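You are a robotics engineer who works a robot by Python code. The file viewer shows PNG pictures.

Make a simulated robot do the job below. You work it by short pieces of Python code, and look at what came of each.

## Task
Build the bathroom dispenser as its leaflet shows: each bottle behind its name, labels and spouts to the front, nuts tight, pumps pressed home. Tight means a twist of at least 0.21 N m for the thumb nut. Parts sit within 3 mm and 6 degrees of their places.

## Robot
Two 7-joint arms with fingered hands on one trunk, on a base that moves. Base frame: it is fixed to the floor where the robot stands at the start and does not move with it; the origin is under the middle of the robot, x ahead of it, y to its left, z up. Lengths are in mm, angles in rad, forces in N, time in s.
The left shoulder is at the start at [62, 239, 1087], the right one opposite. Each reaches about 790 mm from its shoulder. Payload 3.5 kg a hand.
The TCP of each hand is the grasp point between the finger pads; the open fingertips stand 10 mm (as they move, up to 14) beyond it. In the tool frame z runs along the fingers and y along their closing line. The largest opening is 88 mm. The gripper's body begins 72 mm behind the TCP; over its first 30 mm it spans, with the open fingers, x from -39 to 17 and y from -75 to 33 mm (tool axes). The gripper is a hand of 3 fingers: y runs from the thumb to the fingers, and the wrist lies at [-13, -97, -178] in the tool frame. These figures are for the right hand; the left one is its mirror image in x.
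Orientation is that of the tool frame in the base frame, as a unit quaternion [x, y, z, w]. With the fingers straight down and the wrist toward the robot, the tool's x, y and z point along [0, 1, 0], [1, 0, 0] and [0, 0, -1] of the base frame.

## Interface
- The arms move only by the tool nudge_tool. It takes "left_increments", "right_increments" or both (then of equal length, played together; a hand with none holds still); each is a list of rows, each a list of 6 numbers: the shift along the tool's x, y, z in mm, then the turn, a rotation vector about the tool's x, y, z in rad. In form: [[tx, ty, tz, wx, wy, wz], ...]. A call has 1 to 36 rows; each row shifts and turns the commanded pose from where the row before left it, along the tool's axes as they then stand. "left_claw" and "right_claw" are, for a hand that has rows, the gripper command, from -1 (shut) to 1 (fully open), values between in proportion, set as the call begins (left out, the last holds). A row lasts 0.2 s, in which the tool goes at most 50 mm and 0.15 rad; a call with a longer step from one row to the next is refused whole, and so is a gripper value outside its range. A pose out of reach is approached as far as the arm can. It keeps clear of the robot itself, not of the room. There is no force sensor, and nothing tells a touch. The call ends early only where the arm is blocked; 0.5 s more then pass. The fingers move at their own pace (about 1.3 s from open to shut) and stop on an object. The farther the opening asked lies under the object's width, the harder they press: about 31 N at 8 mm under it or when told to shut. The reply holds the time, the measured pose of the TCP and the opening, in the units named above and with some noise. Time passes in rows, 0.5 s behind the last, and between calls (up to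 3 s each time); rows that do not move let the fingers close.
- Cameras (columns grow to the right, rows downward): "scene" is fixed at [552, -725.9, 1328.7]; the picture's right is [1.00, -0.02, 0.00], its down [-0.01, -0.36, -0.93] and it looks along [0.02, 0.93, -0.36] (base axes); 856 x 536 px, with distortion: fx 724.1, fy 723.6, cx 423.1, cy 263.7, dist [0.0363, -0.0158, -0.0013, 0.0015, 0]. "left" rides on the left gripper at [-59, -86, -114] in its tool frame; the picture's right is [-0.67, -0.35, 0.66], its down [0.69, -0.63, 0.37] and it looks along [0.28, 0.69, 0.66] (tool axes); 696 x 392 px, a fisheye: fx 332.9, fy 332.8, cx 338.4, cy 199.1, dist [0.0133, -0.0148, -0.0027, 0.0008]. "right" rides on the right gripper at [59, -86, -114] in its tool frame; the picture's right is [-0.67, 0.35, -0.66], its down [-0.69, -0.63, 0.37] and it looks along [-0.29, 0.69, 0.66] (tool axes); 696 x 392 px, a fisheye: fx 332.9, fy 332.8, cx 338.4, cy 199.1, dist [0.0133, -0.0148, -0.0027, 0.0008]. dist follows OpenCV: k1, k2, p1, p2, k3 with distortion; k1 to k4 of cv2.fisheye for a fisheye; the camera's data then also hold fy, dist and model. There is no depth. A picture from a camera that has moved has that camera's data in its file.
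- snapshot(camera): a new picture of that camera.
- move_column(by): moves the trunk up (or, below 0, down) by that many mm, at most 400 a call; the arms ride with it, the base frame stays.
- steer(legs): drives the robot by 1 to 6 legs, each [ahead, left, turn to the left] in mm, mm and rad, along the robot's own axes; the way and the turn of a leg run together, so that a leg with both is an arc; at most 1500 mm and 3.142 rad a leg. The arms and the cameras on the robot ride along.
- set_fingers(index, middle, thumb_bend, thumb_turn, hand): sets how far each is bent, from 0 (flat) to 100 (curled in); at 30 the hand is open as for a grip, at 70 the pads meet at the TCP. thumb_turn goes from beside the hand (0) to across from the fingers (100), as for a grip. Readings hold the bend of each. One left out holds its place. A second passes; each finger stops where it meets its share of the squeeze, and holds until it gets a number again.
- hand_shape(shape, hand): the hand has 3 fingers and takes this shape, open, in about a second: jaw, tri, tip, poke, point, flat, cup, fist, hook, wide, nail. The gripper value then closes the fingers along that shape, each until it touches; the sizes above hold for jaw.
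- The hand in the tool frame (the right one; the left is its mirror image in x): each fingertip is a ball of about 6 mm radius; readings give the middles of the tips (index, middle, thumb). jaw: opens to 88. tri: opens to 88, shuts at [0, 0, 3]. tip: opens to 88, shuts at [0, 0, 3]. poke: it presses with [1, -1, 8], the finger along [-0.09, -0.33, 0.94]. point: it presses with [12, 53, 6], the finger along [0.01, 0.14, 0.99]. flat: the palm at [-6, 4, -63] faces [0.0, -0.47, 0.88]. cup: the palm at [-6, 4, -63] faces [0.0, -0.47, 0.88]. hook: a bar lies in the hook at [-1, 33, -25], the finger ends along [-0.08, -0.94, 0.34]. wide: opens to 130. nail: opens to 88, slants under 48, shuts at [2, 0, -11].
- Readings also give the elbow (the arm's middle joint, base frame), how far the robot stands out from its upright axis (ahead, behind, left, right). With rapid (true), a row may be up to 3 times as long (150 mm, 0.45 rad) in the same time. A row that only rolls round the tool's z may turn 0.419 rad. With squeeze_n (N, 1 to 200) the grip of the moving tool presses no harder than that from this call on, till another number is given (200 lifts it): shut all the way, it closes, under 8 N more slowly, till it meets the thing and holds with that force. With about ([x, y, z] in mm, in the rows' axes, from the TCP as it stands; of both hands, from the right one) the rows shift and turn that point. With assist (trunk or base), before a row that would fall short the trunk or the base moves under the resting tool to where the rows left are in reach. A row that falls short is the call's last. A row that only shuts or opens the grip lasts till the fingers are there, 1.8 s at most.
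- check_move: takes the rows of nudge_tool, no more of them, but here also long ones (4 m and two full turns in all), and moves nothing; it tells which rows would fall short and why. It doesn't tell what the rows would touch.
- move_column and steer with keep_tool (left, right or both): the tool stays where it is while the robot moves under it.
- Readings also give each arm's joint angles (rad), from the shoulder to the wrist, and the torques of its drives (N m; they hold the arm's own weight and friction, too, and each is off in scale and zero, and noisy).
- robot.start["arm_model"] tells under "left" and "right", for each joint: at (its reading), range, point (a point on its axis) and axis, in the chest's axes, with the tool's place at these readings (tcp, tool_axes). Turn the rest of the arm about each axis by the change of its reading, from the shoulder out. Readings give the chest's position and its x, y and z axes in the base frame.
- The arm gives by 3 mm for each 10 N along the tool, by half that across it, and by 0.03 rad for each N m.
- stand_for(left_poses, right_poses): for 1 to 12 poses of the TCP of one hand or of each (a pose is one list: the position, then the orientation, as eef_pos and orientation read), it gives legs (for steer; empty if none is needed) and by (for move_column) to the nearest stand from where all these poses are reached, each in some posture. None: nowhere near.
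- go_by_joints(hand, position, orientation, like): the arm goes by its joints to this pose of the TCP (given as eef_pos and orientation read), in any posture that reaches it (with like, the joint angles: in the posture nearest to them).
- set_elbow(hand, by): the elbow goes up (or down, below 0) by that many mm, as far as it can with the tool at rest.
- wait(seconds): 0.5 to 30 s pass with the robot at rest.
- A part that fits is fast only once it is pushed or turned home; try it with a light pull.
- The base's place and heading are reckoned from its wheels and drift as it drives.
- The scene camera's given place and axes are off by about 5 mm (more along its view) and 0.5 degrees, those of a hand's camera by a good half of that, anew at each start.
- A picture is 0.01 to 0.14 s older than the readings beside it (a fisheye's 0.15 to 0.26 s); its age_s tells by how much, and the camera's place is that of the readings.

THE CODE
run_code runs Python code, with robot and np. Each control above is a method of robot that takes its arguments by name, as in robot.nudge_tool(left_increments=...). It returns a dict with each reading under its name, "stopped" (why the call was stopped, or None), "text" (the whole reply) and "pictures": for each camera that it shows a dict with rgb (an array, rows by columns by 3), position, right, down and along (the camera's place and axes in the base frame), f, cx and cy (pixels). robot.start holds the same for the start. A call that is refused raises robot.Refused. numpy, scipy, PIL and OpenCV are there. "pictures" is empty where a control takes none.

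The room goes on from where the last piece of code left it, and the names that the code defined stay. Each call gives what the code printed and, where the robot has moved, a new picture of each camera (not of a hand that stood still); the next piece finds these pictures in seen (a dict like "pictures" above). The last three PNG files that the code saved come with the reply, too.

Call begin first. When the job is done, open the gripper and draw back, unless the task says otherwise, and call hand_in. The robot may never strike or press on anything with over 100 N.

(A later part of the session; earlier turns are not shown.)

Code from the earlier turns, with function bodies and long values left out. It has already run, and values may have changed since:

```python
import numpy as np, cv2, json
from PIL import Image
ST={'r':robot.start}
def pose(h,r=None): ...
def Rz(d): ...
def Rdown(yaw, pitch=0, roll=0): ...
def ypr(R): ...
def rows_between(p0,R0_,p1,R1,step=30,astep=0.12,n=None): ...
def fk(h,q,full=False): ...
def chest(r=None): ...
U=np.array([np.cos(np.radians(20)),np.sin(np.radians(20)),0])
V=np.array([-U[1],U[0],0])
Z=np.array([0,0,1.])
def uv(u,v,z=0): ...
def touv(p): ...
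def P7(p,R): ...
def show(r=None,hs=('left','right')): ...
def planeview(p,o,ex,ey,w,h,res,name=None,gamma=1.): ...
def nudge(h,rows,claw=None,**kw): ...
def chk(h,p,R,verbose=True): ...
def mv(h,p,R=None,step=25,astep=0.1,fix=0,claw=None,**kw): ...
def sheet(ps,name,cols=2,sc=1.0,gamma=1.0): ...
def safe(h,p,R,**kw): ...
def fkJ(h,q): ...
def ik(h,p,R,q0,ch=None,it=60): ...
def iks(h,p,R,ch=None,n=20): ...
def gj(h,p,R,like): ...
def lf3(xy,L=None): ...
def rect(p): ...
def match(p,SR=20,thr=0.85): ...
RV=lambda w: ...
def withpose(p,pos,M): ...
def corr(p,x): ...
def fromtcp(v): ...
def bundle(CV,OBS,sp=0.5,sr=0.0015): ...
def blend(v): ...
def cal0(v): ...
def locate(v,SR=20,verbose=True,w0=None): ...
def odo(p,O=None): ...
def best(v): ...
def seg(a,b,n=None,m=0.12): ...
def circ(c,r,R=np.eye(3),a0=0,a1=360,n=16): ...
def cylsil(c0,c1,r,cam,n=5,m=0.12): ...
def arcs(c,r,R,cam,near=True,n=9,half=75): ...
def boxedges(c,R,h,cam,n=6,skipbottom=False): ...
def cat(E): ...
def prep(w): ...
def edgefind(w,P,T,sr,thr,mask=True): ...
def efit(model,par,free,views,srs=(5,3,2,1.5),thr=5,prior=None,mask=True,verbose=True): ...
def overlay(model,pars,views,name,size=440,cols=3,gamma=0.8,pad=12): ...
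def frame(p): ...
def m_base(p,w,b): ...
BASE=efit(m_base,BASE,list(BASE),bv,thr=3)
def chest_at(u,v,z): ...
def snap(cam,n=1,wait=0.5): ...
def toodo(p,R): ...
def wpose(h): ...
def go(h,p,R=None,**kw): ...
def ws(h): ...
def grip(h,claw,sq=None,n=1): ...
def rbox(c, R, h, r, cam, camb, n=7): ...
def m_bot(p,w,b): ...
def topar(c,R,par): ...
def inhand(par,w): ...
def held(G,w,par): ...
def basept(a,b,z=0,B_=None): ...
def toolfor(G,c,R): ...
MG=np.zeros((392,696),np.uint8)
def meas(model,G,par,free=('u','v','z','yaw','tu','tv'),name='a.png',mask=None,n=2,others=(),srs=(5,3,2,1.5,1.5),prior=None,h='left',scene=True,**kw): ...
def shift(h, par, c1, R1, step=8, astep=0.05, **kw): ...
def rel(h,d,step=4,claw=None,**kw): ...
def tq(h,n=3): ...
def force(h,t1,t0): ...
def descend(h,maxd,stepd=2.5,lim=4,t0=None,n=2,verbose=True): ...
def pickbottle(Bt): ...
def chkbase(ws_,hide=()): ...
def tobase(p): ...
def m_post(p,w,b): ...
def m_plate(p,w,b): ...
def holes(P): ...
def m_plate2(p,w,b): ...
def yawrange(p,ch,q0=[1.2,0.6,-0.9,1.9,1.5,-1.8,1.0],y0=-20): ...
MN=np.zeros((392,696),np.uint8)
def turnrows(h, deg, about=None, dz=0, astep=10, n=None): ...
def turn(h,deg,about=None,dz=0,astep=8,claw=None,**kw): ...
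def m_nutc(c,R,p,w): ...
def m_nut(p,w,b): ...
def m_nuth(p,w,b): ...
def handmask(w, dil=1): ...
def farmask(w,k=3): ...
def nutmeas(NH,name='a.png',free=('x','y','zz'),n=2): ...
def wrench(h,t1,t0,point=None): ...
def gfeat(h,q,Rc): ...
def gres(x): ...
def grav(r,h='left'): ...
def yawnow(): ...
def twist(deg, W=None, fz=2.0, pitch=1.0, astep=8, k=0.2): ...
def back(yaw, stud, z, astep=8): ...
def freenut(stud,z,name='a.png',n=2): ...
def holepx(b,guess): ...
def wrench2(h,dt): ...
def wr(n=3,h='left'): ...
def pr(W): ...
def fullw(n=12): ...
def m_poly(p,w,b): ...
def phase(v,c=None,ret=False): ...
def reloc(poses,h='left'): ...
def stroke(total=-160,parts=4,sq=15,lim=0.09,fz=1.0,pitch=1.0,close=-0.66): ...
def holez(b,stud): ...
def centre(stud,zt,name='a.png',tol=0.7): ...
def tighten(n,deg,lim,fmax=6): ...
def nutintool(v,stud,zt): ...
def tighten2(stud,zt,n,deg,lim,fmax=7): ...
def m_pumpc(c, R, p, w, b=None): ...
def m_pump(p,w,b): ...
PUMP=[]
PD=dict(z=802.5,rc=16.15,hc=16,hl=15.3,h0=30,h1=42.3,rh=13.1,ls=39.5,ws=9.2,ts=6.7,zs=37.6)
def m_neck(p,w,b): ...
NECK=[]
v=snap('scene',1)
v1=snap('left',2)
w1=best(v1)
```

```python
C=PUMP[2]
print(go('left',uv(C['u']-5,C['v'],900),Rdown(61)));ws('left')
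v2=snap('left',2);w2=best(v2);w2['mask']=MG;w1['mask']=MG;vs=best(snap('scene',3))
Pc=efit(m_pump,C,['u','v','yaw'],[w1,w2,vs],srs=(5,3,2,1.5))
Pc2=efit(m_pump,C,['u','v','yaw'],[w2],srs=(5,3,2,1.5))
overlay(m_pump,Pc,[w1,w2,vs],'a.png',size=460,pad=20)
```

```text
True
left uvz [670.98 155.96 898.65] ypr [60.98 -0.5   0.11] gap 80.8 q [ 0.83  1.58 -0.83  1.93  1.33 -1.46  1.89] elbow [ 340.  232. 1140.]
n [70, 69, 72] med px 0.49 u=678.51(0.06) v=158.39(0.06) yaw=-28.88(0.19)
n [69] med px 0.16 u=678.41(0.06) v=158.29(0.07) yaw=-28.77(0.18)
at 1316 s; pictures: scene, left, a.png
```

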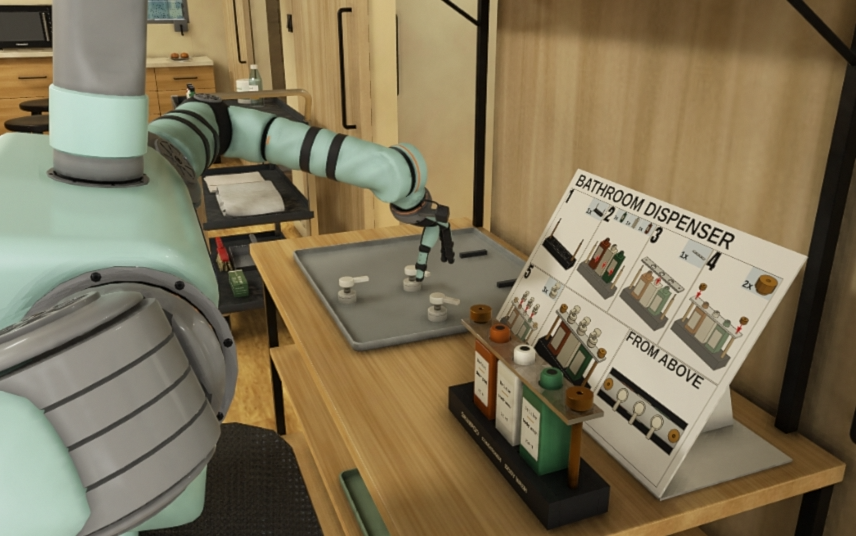

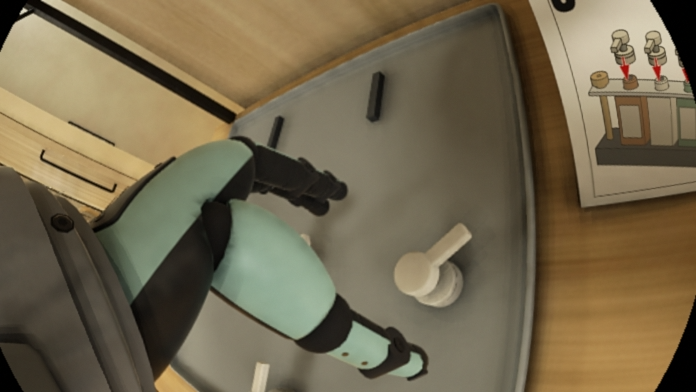

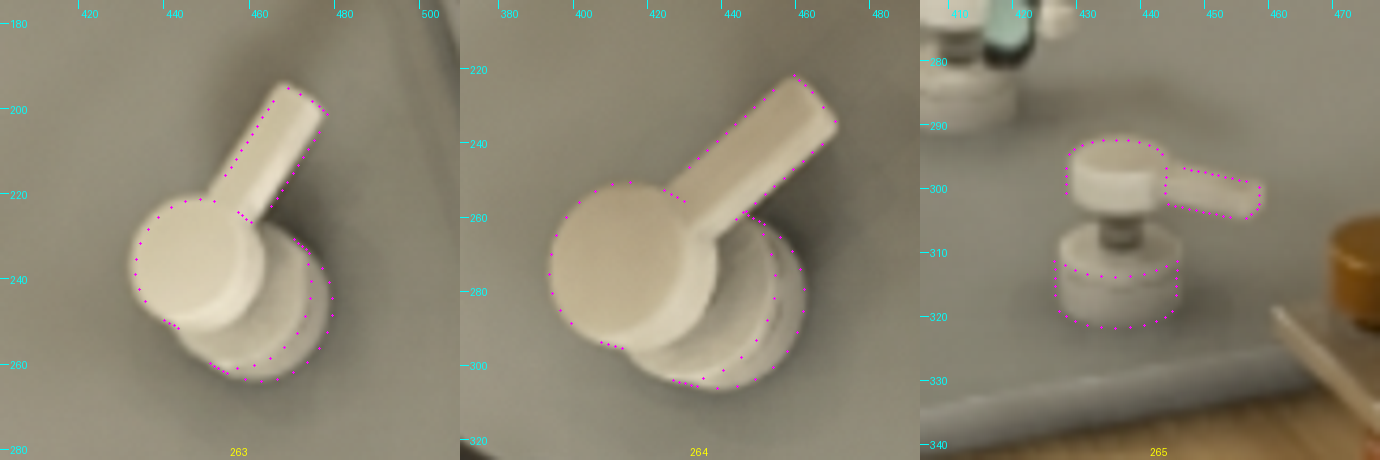

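```python
grip('left',0.05,sq=15)
print(go('left',uv(Pc2['u'],Pc2['v'],865),Rdown(61.2),step=10));ws('left')
v3=snap('left',2);w3=best(v3);w3['mask']=MN
Pc3=efit(m_pump,Pc2,['u','v','yaw','z'],[w3],srs=(5,3,2,1.5),prior=dict(z=0.7))
print(inhand(Pc3,w3)[0].round(2))
overlay(m_pump,Pc3,[w3],'a.png',size=600,pad=60,cols=1)
```

```text
gap 45.9 bend [49.0, 49.0, 50.0, 100.0] tips [[-6.8, 29.2, 3.1], [8.4, 29.3, 2.3], [0.4, -29.3, 2.2]]
True
left uvz [678.06 157.85 865.85] ypr [61.12 -0.06  0.22] gap 45.9 q [ 0.79  1.51 -0.85  1.88  1.23 -1.42  1.9 ] elbow [ 348.  230. 1120.]
n [60] med px 0.08 u=678.79(0.07) v=157.61(0.16) yaw=-29.32(0.16) z=803.93(0.27)
[-0.65  0.72 62.07]
at 1322 s; pictures: scene, left, a.png
```

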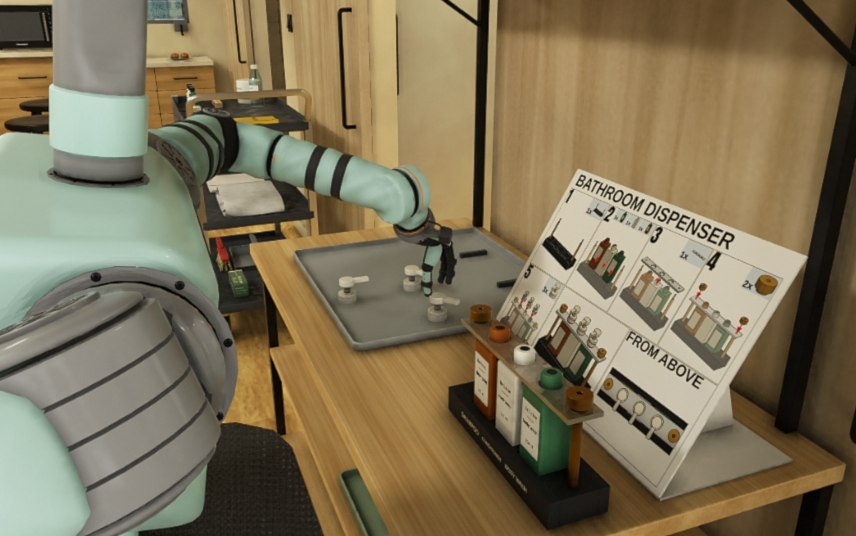

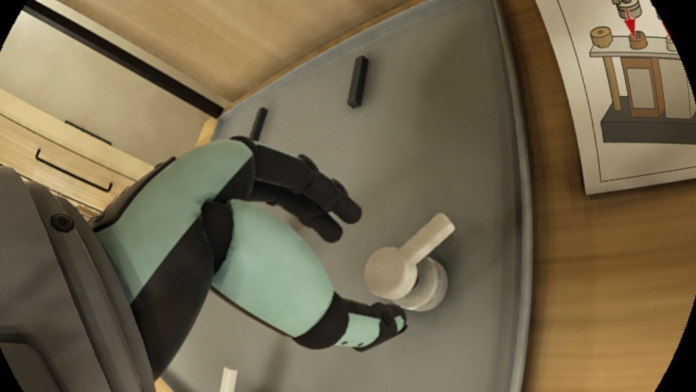

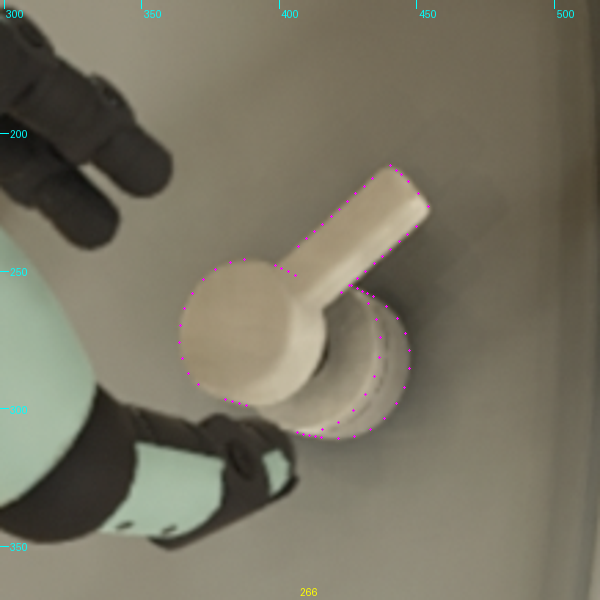

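```python
nudge('left',[[-1.2/4,0.7/4,23.2/4,0,0,0]]*4);ws('left')
v4=snap('left',1);w4=best(v4);w4['mask']=MN
Pc4=efit(m_pump,Pc3,['u','v','yaw','z'],[w4],srs=(4,3,2,1.5),prior=dict(z=0.7))
print(inhand(Pc4,w4)[0].round(2))
overlay(m_pump,Pc4,[w4],'a.png',size=600,pad=60,cols=1)
```

```text
left uvz [680.25 158.01 843.35] ypr [61.12 -0.06  0.22] gap 45.9 q [ 0.76  1.47 -0.87  1.84  1.16 -1.39  1.9 ] elbow [ 348.  226. 1108.]
n [54] med px 0.12 u=679.24(0.10) v=156.96(0.16) yaw=-29.20(0.16) z=803.98(0.25)
[-0.32 -1.17 39.67]
at 1323 s; pictures: scene, left, a.png
```

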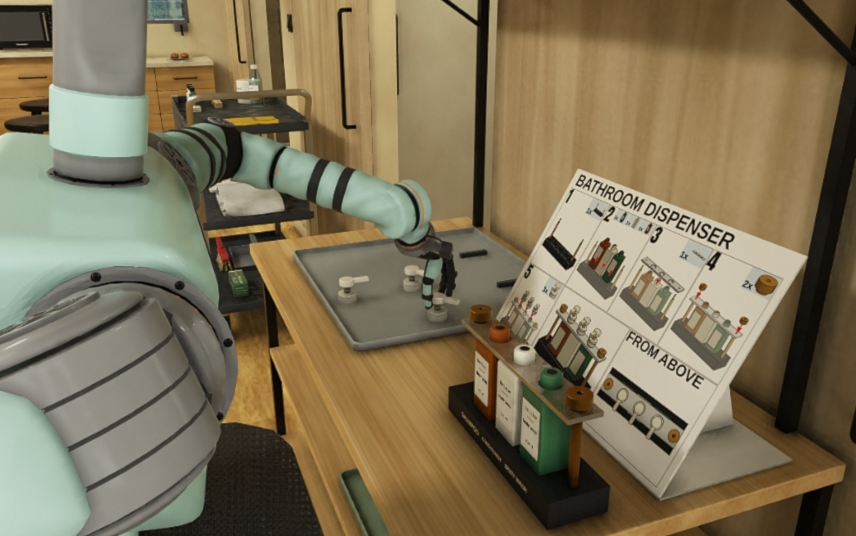

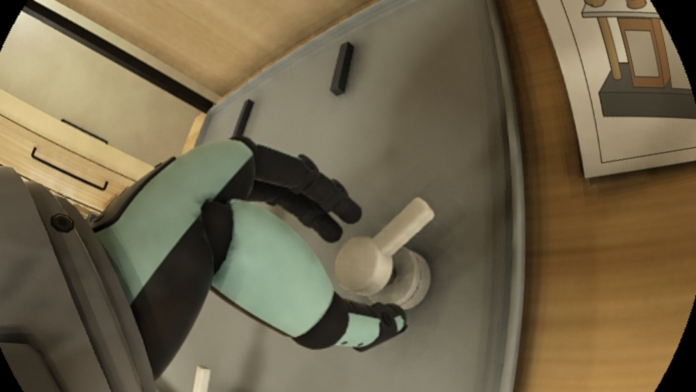

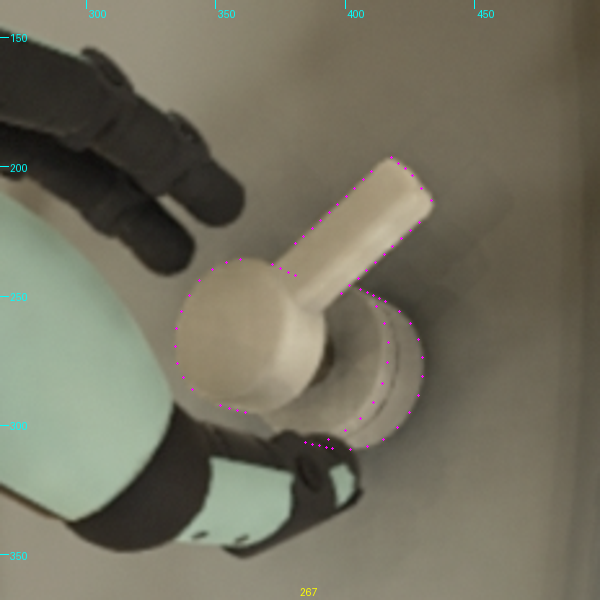

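```python
nudge('left',[[-0.7,-0.8,0.5,0,0,0]])
grip('left',-0.7,sq=15,n=2);ws('left')
v5=snap('left',2);w5=best(v5);w5['mask']=MN
P0=dict(Pc4,tu=0,tv=0)
Pc5=efit(m_pump,P0,['u','v','yaw','z','tu','tv'],[w5],srs=(5,3,2,1.5),prior=dict(z=0.7,tu=3,tv=3))
G=inhand(Pc5,w5);print(G[0].round(2),G[1].round(3))
overlay(m_pump,Pc5,[w5],'a.png',size=600,pad=60,cols=1)
```

```text
gap 19.1 bend [63.0, 62.0, 60.0, 100.0] tips [[-8.3, 14.1, 3.4], [8.5, 15.0, 2.7], [0.5, -16.5, 1.8]]
left uvz [679.94 157.16 842.95] ypr [61.12 -0.14  0.08] gap 19.1 q [ 0.76  1.47 -0.87  1.84  1.16 -1.39  1.91] elbow [ 349.  229. 1102.]
n [53] med px 0.11 u=679.39(0.10) v=156.90(0.21) yaw=-30.95(0.28) z=804.97(0.39) tu=-0.29(0.25) tv=0.41(0.26)
[ 0.08 -0.54 37.99] [[-0.999 -0.036  0.01 ]
 [-0.036  0.999 -0.001]
 [-0.01  -0.002 -1.   ]]
at 1326 s; pictures: scene, left, a.png
```

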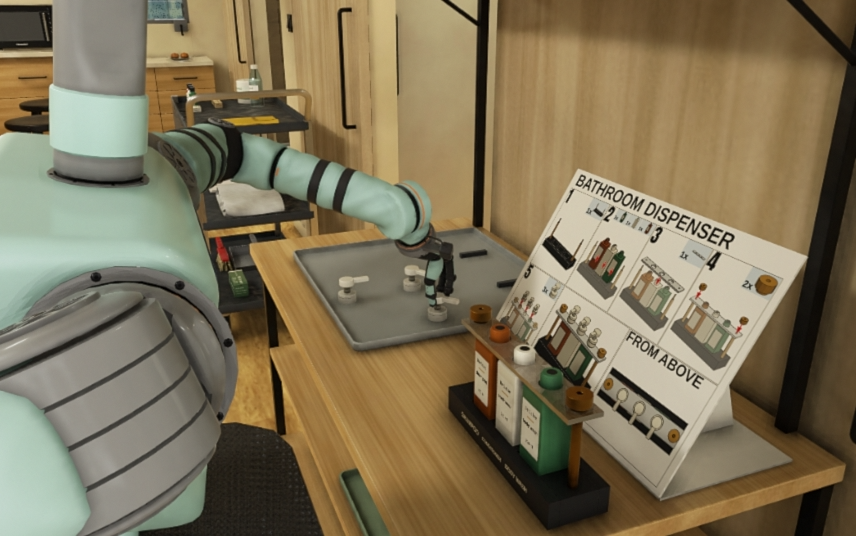

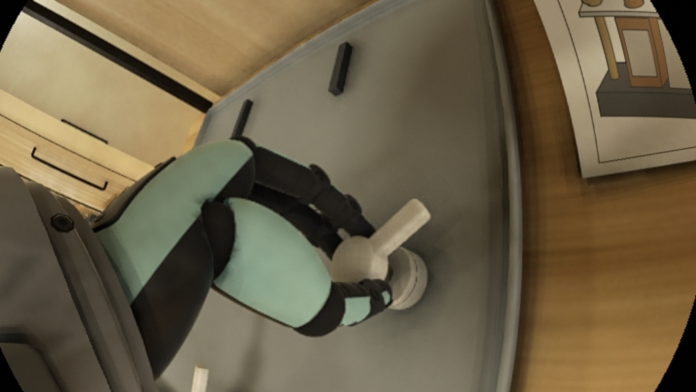

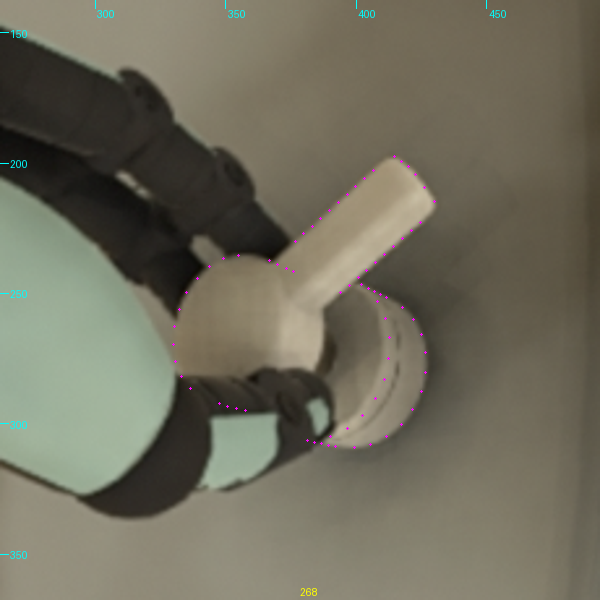

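```python
rel('left',[0,0,40],step=6);ws('left')
PP,G,vw=meas(m_pump,G,Pc5,mask=MN)
print(G[0].round(2),G[1].round(3))
```

```text
left uvz [679.73 157.77 883.15] ypr [61.12 -0.14  0.08] gap 18.7 q [ 0.81  1.53 -0.83  1.88  1.27 -1.45  1.89] elbow [ 347.  233. 1127.]
loc n [0, 0] true-read [0. 0. 0.]
n [51, 65] med px 0.17 u=677.98(0.12) v=157.24(0.17) z=843.94(0.19) yaw=-29.64(0.36) tu=0.30(0.28) tv=0.09(0.37)
pred {'u': np.float64(679.39), 'v': np.float64(157.48), 'z': np.float64(845.07), 'yaw': np.float64(-30.95), 'tu': np.float64(-0.29), 'tv': np.float64(0.41)}
[ 0.82 -1.76 39.12] [[-1.    -0.013 -0.001]
 [-0.013  1.     0.003]
 [ 0.001  0.003 -1.   ]]
at 1330 s; pictures: scene, left, a.png
```

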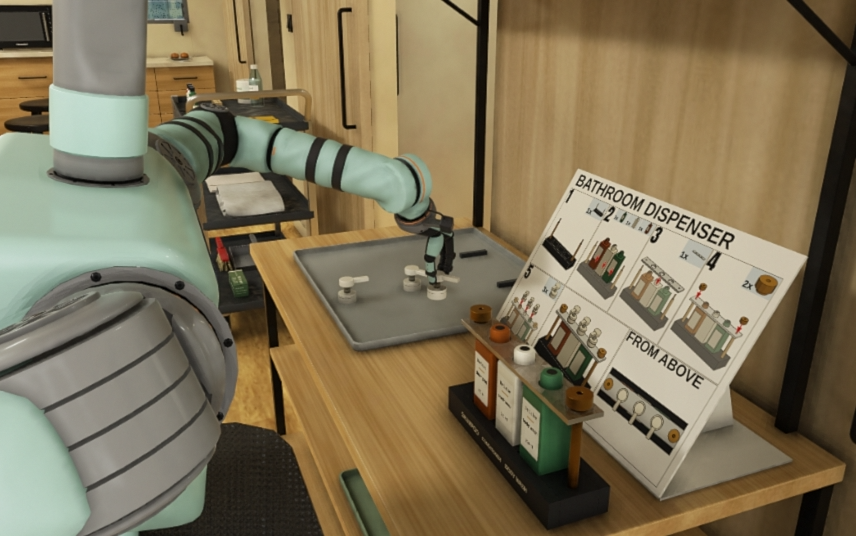

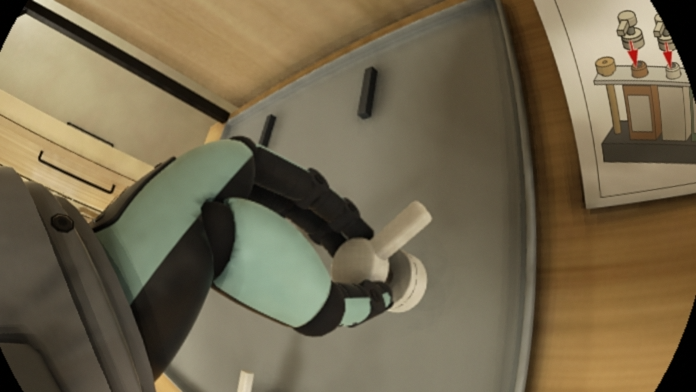

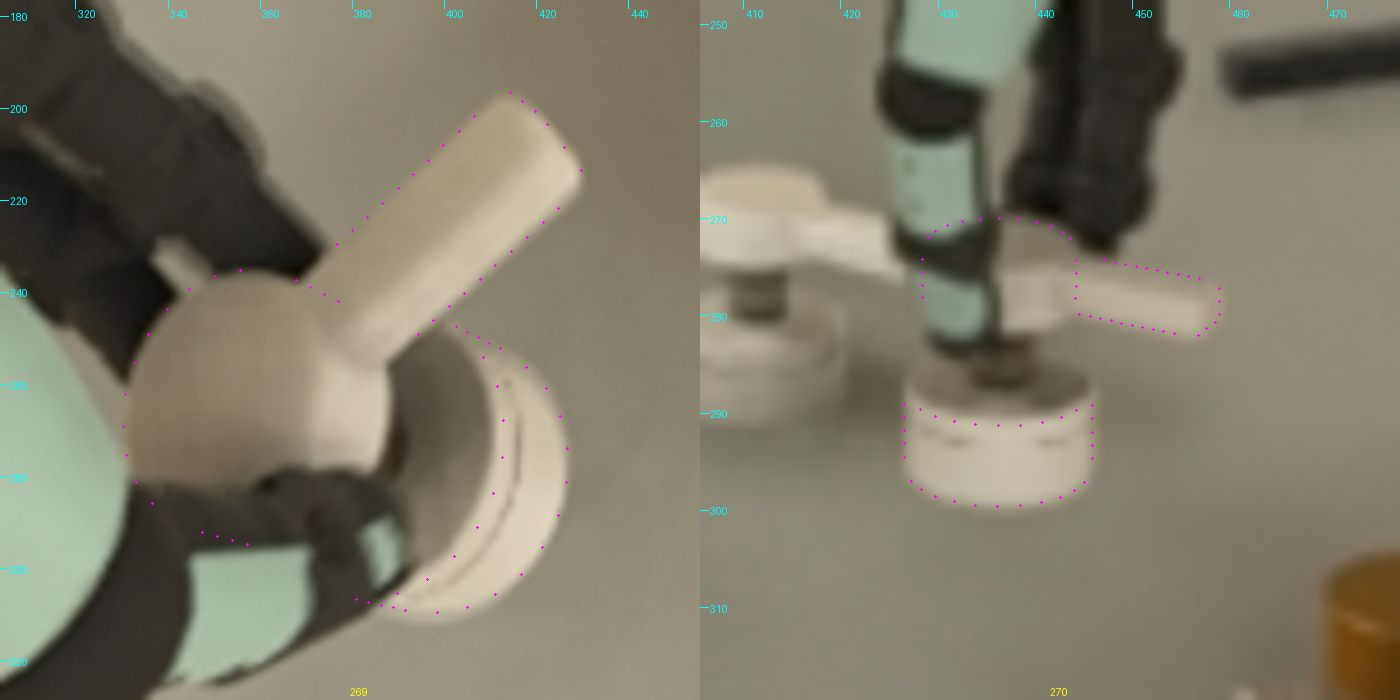

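```python
print(go('left',uv(650,140,1035),Rdown(50),step=25));ws('left')
print(go('left',uv(625,-80,1035),Rdown(25),step=25));ws('left')
print(go('left',uv(632,-288,1020),Rdown(20),step=25));ws('left')
PP,G,vw=meas(m_pump,G,PP,mask=MN,n=3)
print(G[0].round(2),G[1].round(3))
```

```text
True
left uvz [ 649.27  138.77 1035.95] ypr [49.96  0.25 -0.03] gap 18.4 q [ 0.96  1.82 -0.66  2.04  1.7  -1.5   1.61] elbow [ 300.  229. 1208.]
True
left uvz [ 625.67  -80.75 1033.35] ypr [25.27 -0.28  0.23] gap 18.8 q [ 1.32  1.35 -0.78  2.33  1.81 -1.95  1.96] elbow [ 427.  190. 1162.]
True
left uvz [ 631.62 -286.67 1021.25] ypr [20.06  0.07 -0.09] gap 18.3 q [ 1.68  0.69 -1.12  2.06  1.8  -2.17  2.39] elbow [ 548.   14. 1168.]
loc n [62, 0] true-read [-0.57 -0.13 -0.33]
n [51, 69] med px 0.18 u=629.77(0.11) v=-286.35(0.09) z=981.91(0.12) yaw=-70.12(0.29) tu=1.22(0.28) tv=0.46(0.15)
pred {'u': np.float64(629.38), 'v': np.float64(-286.57), 'z': np.float64(981.61), 'yaw': np.float64(-70.91), 'tu': np.float64(0.22), 'tv': np.float64(0.11)}
[ 1.04 -1.38 38.82] [[-1.     0.     0.005]
 [ 0.001  1.     0.02 ]
 [-0.005  0.02  -1.   ]]
at 1340 s; pictures: scene, left, a.png
```

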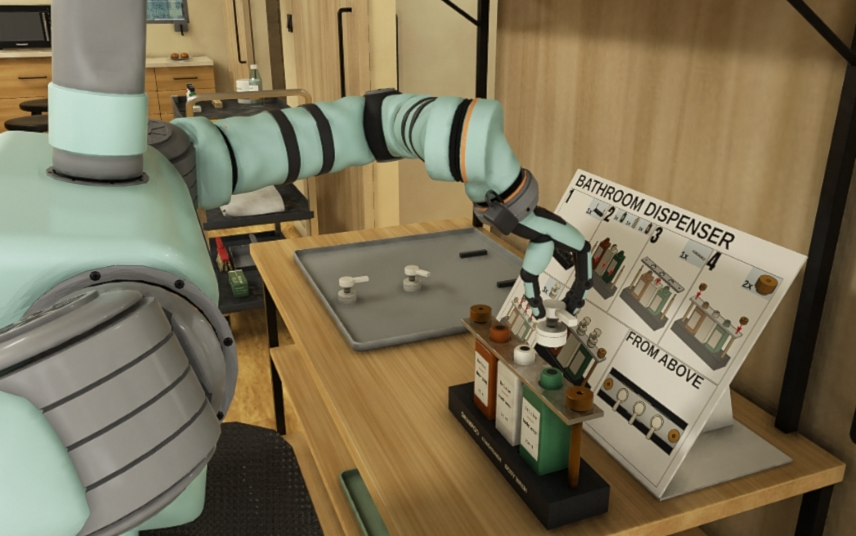

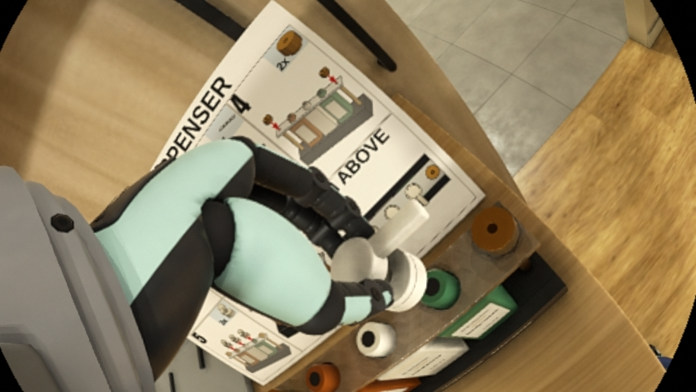

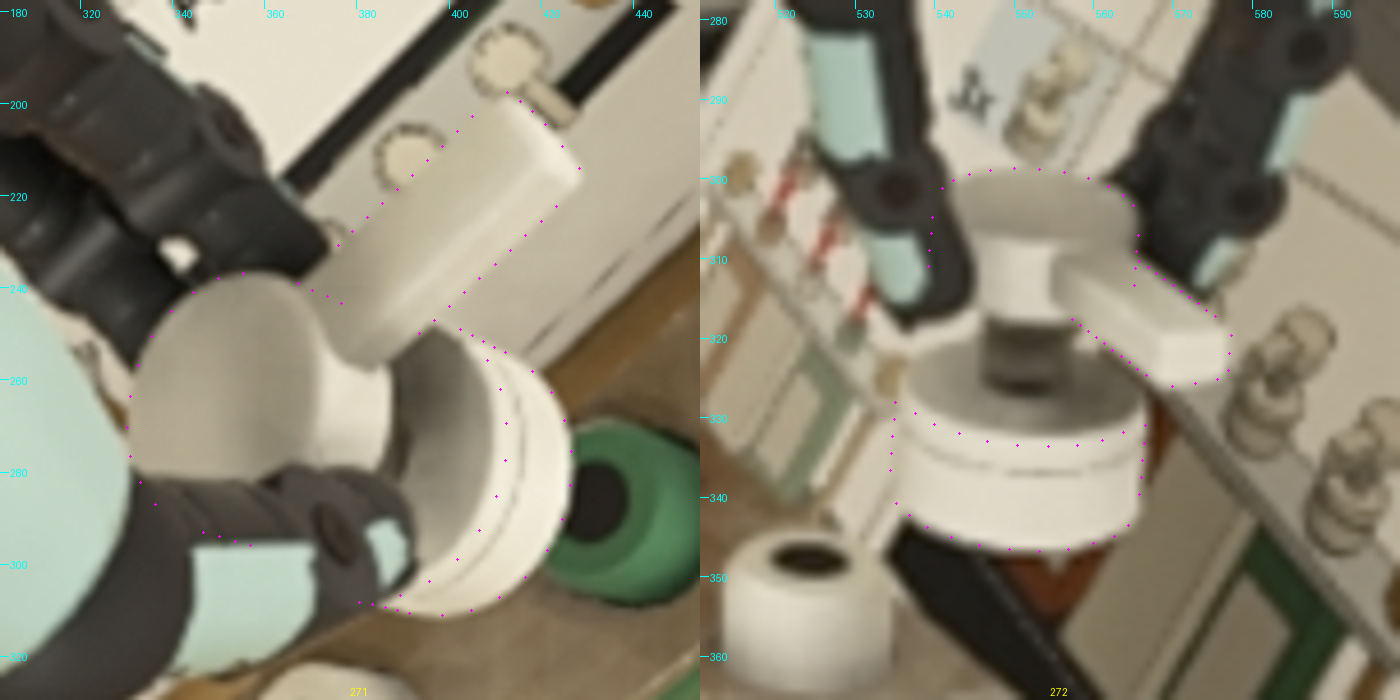

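```python
SFy=BASE['yaw']+180
def target(i,dz): 
    return frame(NECK[i])[0]+np.array([0,0,dz]),Rz(SFy)
p,R=toolfor(G,*target(2,36));print(touv(p),ypr(R))
print(go('left',p,Rdown(-25),astep=0.1));ws('left')
print(go('left',p,R,astep=0.1));ws('left')
PP,G2,vw=meas(m_pump,G,PP,mask=MN,n=3)
print(G2[0].round(2),G2[1].round(3))
```

```text
[ 631.413 -289.182 1020.091] [-68.385   1.15    0.307]
True
left uvz [ 630.38 -288.03 1019.25] ypr [-24.96   0.07  -0.32] gap 18.4 q [ 1.34  0.7  -0.76  2.04  1.67 -1.81  1.22] elbow [ 531.   50. 1078.]
True
left uvz [ 632.42 -290.59 1020.55] ypr [-68.74   1.03   0.51] gap 17.2 q [ 1.26  0.6  -0.59  1.79  2.07 -1.82  0.28] elbow [ 527.   30. 1050.]
loc n [0, 0] true-read [0. 0. 0.]
n [53, 67] med px 0.22 u=635.32(0.06) v=-289.88(0.10) z=980.74(0.08) yaw=-159.55(0.30) tu=-2.20(0.15) tv=-0.51(0.29)
pred {'u': np.float64(633.72), 'v': np.float64(-289.77), 'z': np.float64(981.93), 'yaw': np.float64(-158.57), 'tu': np.float64(-0.19), 'tv': np.float64(-0.13)}
[ 2.62 -1.26 40.02] [[-0.999 -0.017 -0.03 ]
 [-0.017  1.     0.026]
 [ 0.029  0.026 -0.999]]
at 1347 s; pictures: scene, left, a.png
```

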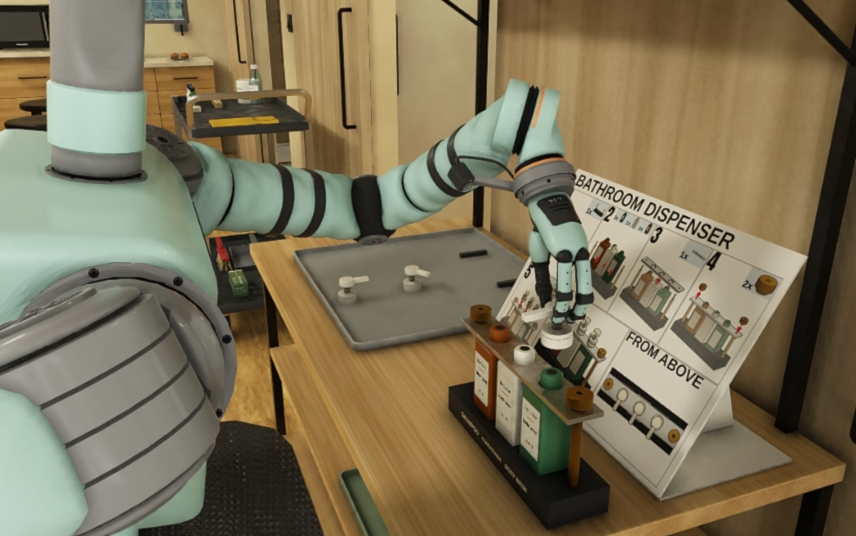

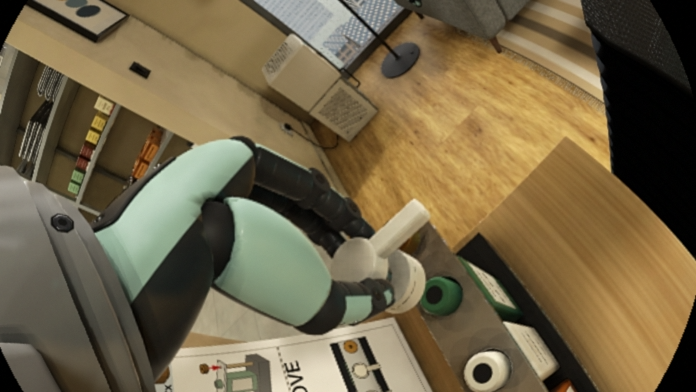

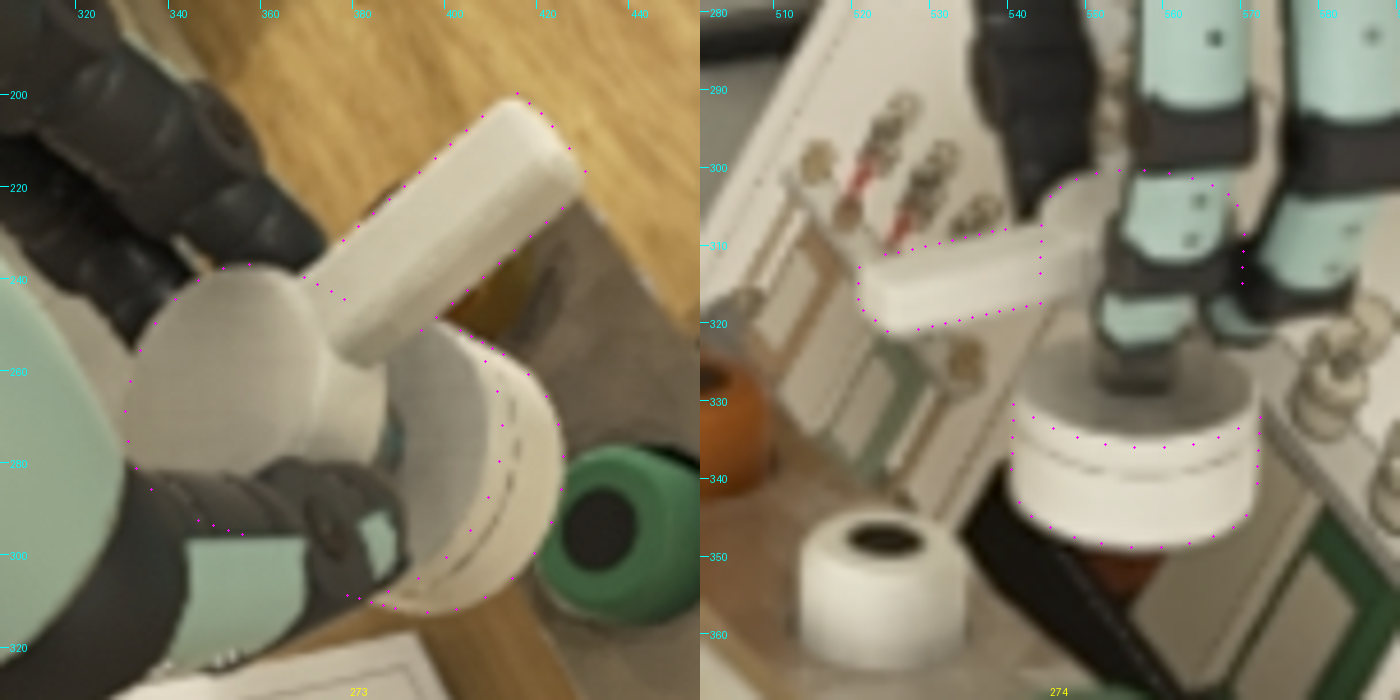

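```python
r=ST['r'];print(r['left_fingertips'],r['left_bend'],r['left_finger_gap'])
w=vw[0];ws_=vw[1]
Ph=efit(m_pump,PP,['u','v','z','yaw','tu','tv'],[w],srs=(3,2,1.5,1.5),prior=dict(u=3,v=3,z=2,yaw=2,tu=2,tv=2));print(inhand(Ph,w)[0].round(2),inhand(Ph,w)[1].round(3))
Ps=efit(m_pump,PP,['u','v','z','yaw','tu','tv'],[ws_],srs=(3,2,1.5,1.5),prior=dict(u=3,v=1,z=2,yaw=2,tu=2,tv=2))
Ns=[]
for i in (1,2):
    Ns.append(efit(m_neck,NECK[i],['u','v','z'],[w],srs=(6,4,2,1.5),prior=dict(z=0.7)))
    efit(m_neck,NECK[i],['u','v','z'],[ws_],srs=(3,2,1.5),prior=dict(v=0.5))
overlay(m_neck,Ns,[w],'b.png',size=700,cols=1)
```

```text
[[-7.1, 12.5, 4.3], [8.0, 15.0, 2.7], [-1.0, -16.9, 1.9]] [63.0, 62.0, 60.0, 100.0] 17.4
n [52] med px 0.11 u=634.88(0.12) v=-289.31(0.17) z=981.86(0.32) yaw=-160.53(0.29) tu=-1.59(0.18) tv=-0.53(0.34)
[ 2.21 -1.82 38.89] [[-0.999 -0.034 -0.019]
 [-0.034  0.999  0.027]
 [ 0.018  0.027 -0.999]]
n [69] med px 0.20 u=635.30(0.60) v=-290.10(0.95) z=980.20(0.62) yaw=-157.25(0.85) tu=-1.97(0.28) tv=2.23(0.98)
n [17] med px 0.08 u=631.82(0.39) v=-229.97(0.19) z=945.94(1.26)
n [20] med px 0.23 u=631.19(0.36) v=-231.07(0.51) z=945.26(0.41)
n [17] med px 0.07 u=633.71(0.21) v=-287.83(0.27) z=945.31(0.62)
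n [20] med px 0.14 u=632.79(0.37) v=-288.52(0.50) z=945.39(0.37)
at 1347 s; pictures: b.png
```

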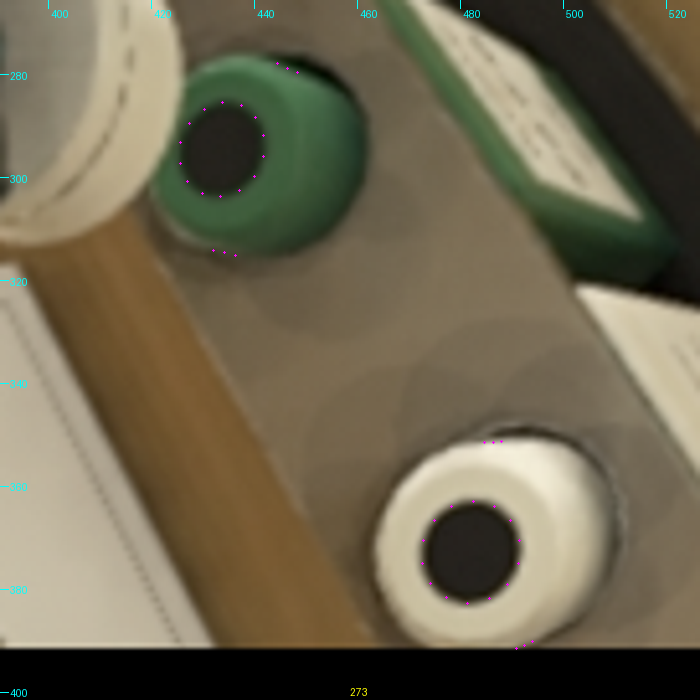

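```python
def locn(w,idx,nuts=()):
    D=[]
    for i in idx:
        n=efit(m_neck,NECK[i],['u','v','z'],[w],srs=(6,4,2,1.5),prior=dict(z=0.5),verbose=False);D.append(frame(NECK[i])[0]-frame(n)[0])
    print('neck offs',[touv(d).round(2) for d in D]);d=np.mean(D,0);w=dict(w);w['position']=w['position']+d;w['tcp']=w['tcp']+d;return w
def pmeas(G,par,idx,n=3,name='a.png'):
    w=best(snap('left',n));w['mask']=MN;s=best(snap('scene',n))
    if idx and w['n']<30: w=locn(w,idx)
    P0=held(G,w,par);P=efit(m_pump,P0,['u','v','z','yaw','tu','tv'],[w,s],srs=(4,3,2,1.5,1.5),prior=dict(u=3,v=3,z=2,yaw=2,tu=2,tv=2))
    overlay(m_pump,P,[w,s],name,cols=2,size=700,pad=25);G=inhand(P,w);r=ST['r'];print('G',G[0].round(2),'tips',r['left_fingertips'],r['left_finger_gap'])
    return P,G,[w,s]
w=locn(vw[0],[1,2]);PP=efit(m_pump,PP,['u','v','z','yaw','tu','tv'],[w,vw[1]],srs=(3,2,1.5,1.5),prior=dict(u=3,v=3,z=2,yaw=2,tu=2,tv=2));G=inhand(PP,w)
shift('left',PP,*target(2,6))
PP,G,vw=pmeas(G,PP,[1])
print(NECK[2])
```

```text
neck offs [array([-1.02, -1.1 , -0.29]), array([-1.07, -0.71, -0.03])]
n [54, 70] med px 0.25 u=634.29(0.12) v=-290.64(0.13) z=981.02(0.08) yaw=-160.11(0.30) tu=-2.06(0.21) tv=-0.60(0.31)
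asked [ -0.23   2.5  -29.72] got [ -0.18   3.58 -29.4 ]
neck offs [array([-0.84, -1.68, -1.93])]
n [54, 72] med px 0.24 u=632.34(0.07) v=-287.44(0.09) z=951.57(0.08) yaw=-157.20(0.29) tu=0.63(0.16) tv=1.10(0.27)
G [ 2.09 -2.01 37.94] tips [[-7.1, 12.5, 2.9], [8.0, 15.0, 2.7], [-0.1, -17.3, 1.9]] 18.2
{'u': 632.6447708365783, 'v': -288.5447121811341, 'z': 945.2564809081213, 'yaw': 0, 'rh': 5.781973180549823, 'r': 12.129155896153971}
at 1352 s; pictures: scene, left, a.png
```

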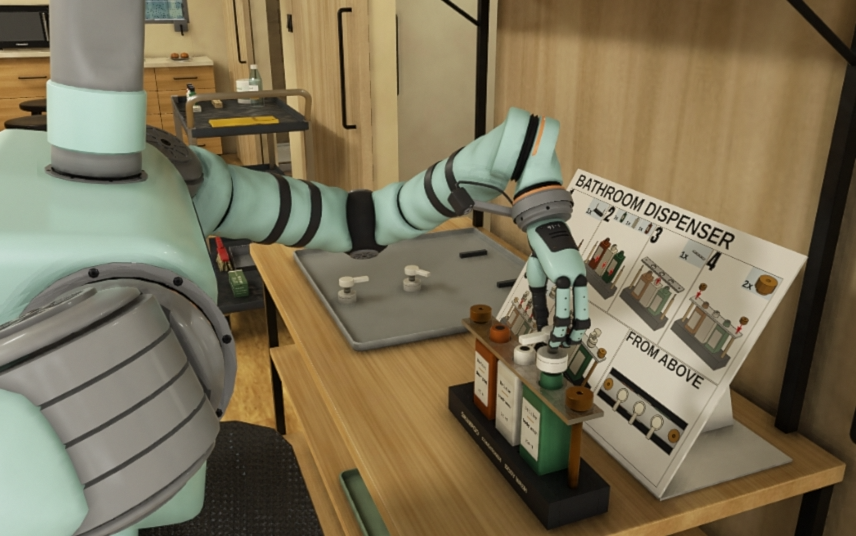

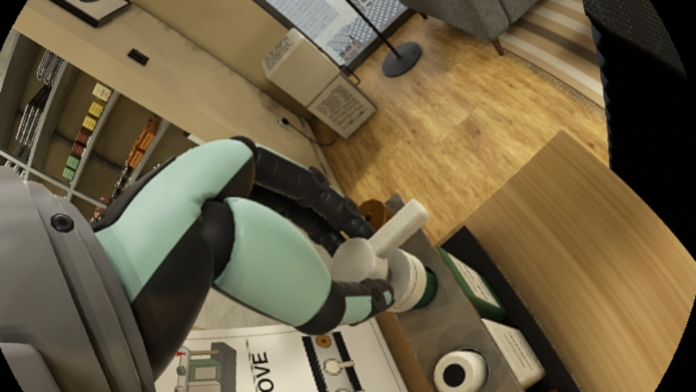

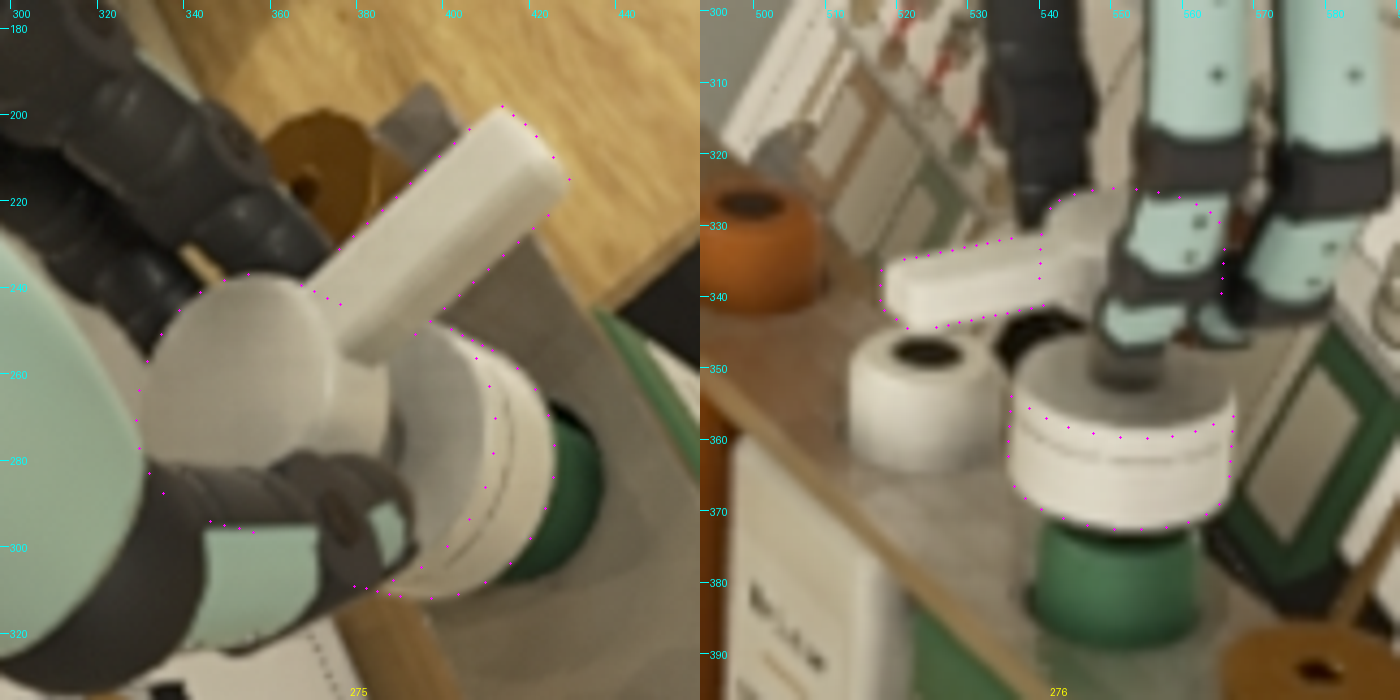

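```python
W0=wr(3);pr(W0)
rel('left',0.2*U-0.9*V-3*Z,step=2);ws('left')
def down(total,stepd,lim,W0,lat=4):
    d=0
    while d<total-1e-6:
        st=min(stepd,total-d);r=rel('left',[0,0,-st],step=1.5);d+=st;W=wr(2)-W0
        print('cmd',round(d,1),'uvz',touv(wpose('left')[0]).round(1),'F',W[:3].round(1),'M',W[3:].round(2),'gap',ST['r']['left_finger_gap'])
        if W[2]>lim or np.hypot(W[0],W[1])>lat or r.get('stopped'): break
    return W
W=down(12,2,5,W0)
PP,G1,vw=pmeas(G,PP,[1])
```

```text
yaw -67.0 [ 632.1 -286.8  991.6] F [-0.  -0.  -0.1] M [ 0.    -0.001  0.001] t7 0.000 gap 18.5
left uvz [ 631.89 -288.26  986.65] ypr [-66.97   1.45  -1.47] gap 18.4 q [ 1.18  0.58 -0.6   1.8   2.01 -1.78  0.26] elbow [ 517.   37. 1025.]
cmd 2 uvz [ 632.2 -289.   986.3] F [ 0.1 -0.1  0.1] M [ 0.01 -0.   -0.01] gap 18.9
cmd 4 uvz [ 632.2 -288.7  984.4] F [-0.1  0.1  0. ] M [-0.01 -0.    0.  ] gap 18.9
cmd 6 uvz [ 632.3 -289.1  981.7] F [0.3 0.4 0. ] M [ 0.01  0.01 -0.01] gap 19.0
cmd 8 uvz [ 632.  -289.7  980.2] F [0.  0.6 1.5] M [ 0.01 -0.   -0.01] gap 19.3
cmd 10 uvz [ 633.1 -288.5  979.8] F [ 0.1 -0.8  3.8] M [0.   0.01 0.01] gap 18.1
cmd 12 uvz [ 631.8 -288.7  978.5] F [-0.2  0.1  6.4] M [ 0.   -0.    0.04] gap 18.0
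neck offs [array([-1.13, -1.57, -0.2 ])]
n [49, 67] med px 0.16 u=632.67(0.07) v=-288.60(0.11) z=940.11(0.07) yaw=-156.15(0.28) tu=0.33(0.17) tv=-1.21(0.27)
G [ 2.94 -2.52 38.02] tips [[-7.0, 12.5, 3.0], [7.2, 15.2, 2.3], [-0.6, -16.2, 2.5]] 18.0
at 1367 s; pictures: scene, left, a.png
```

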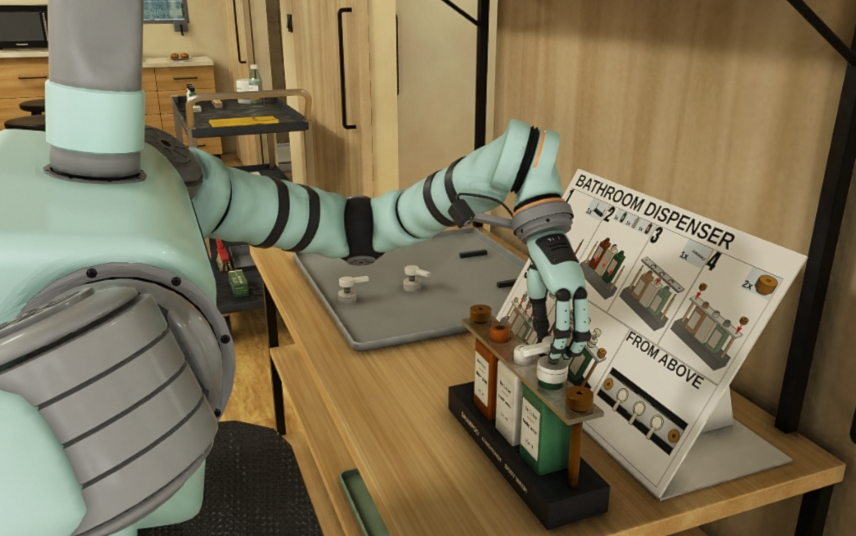

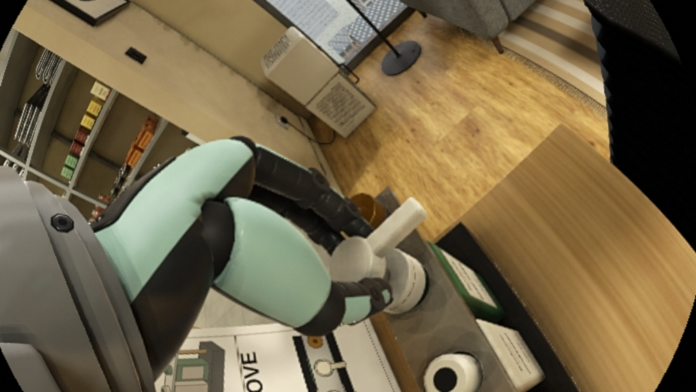

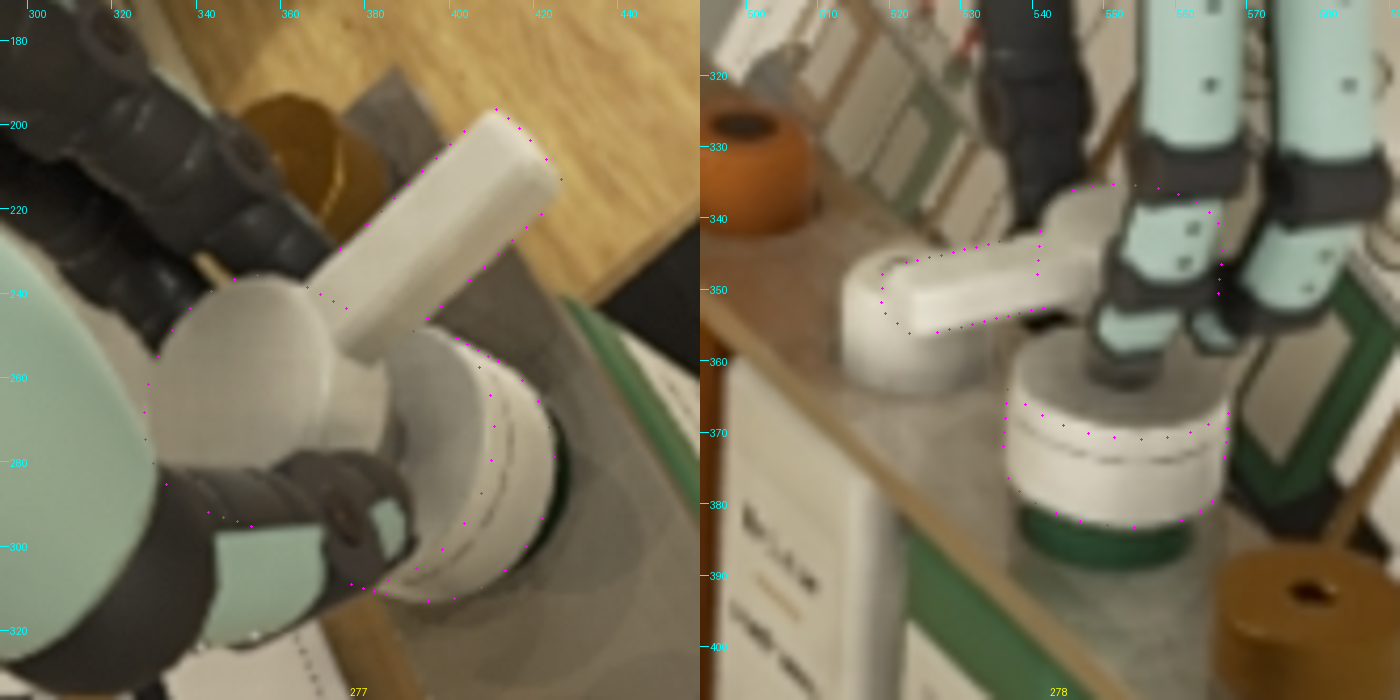

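```python
turn('left',-2.0,about=frame(PP)[0]);W=wr(2)-W0;print(W.round(2))
W=down(8,2,13,W0)
PP,G1,vw=pmeas(G1,PP,[1])
```

```text
[  1.08 -13.69   7.85   0.    -0.01  -0.04]
cmd 2 uvz [ 630.5 -270.6  979.9] F [  1.2 -13.1  12.5] M [-0.   -0.   -0.08] gap 18.6
neck offs [array([-2.03, -0.74, -0.18])]
n [34, 57] med px 0.49 u=629.87(0.21) v=-269.75(0.45) z=943.52(0.17) yaw=-155.71(0.41) tu=-0.42(0.37) tv=1.93(0.81)
G [ 2.3  -2.89 36.03] tips [[-6.6, 16.4, 4.3], [9.1, 19.6, 4.1], [0.3, -9.0, 0.2]] 18.3
at 1373 s; pictures: scene, left, a.png
```

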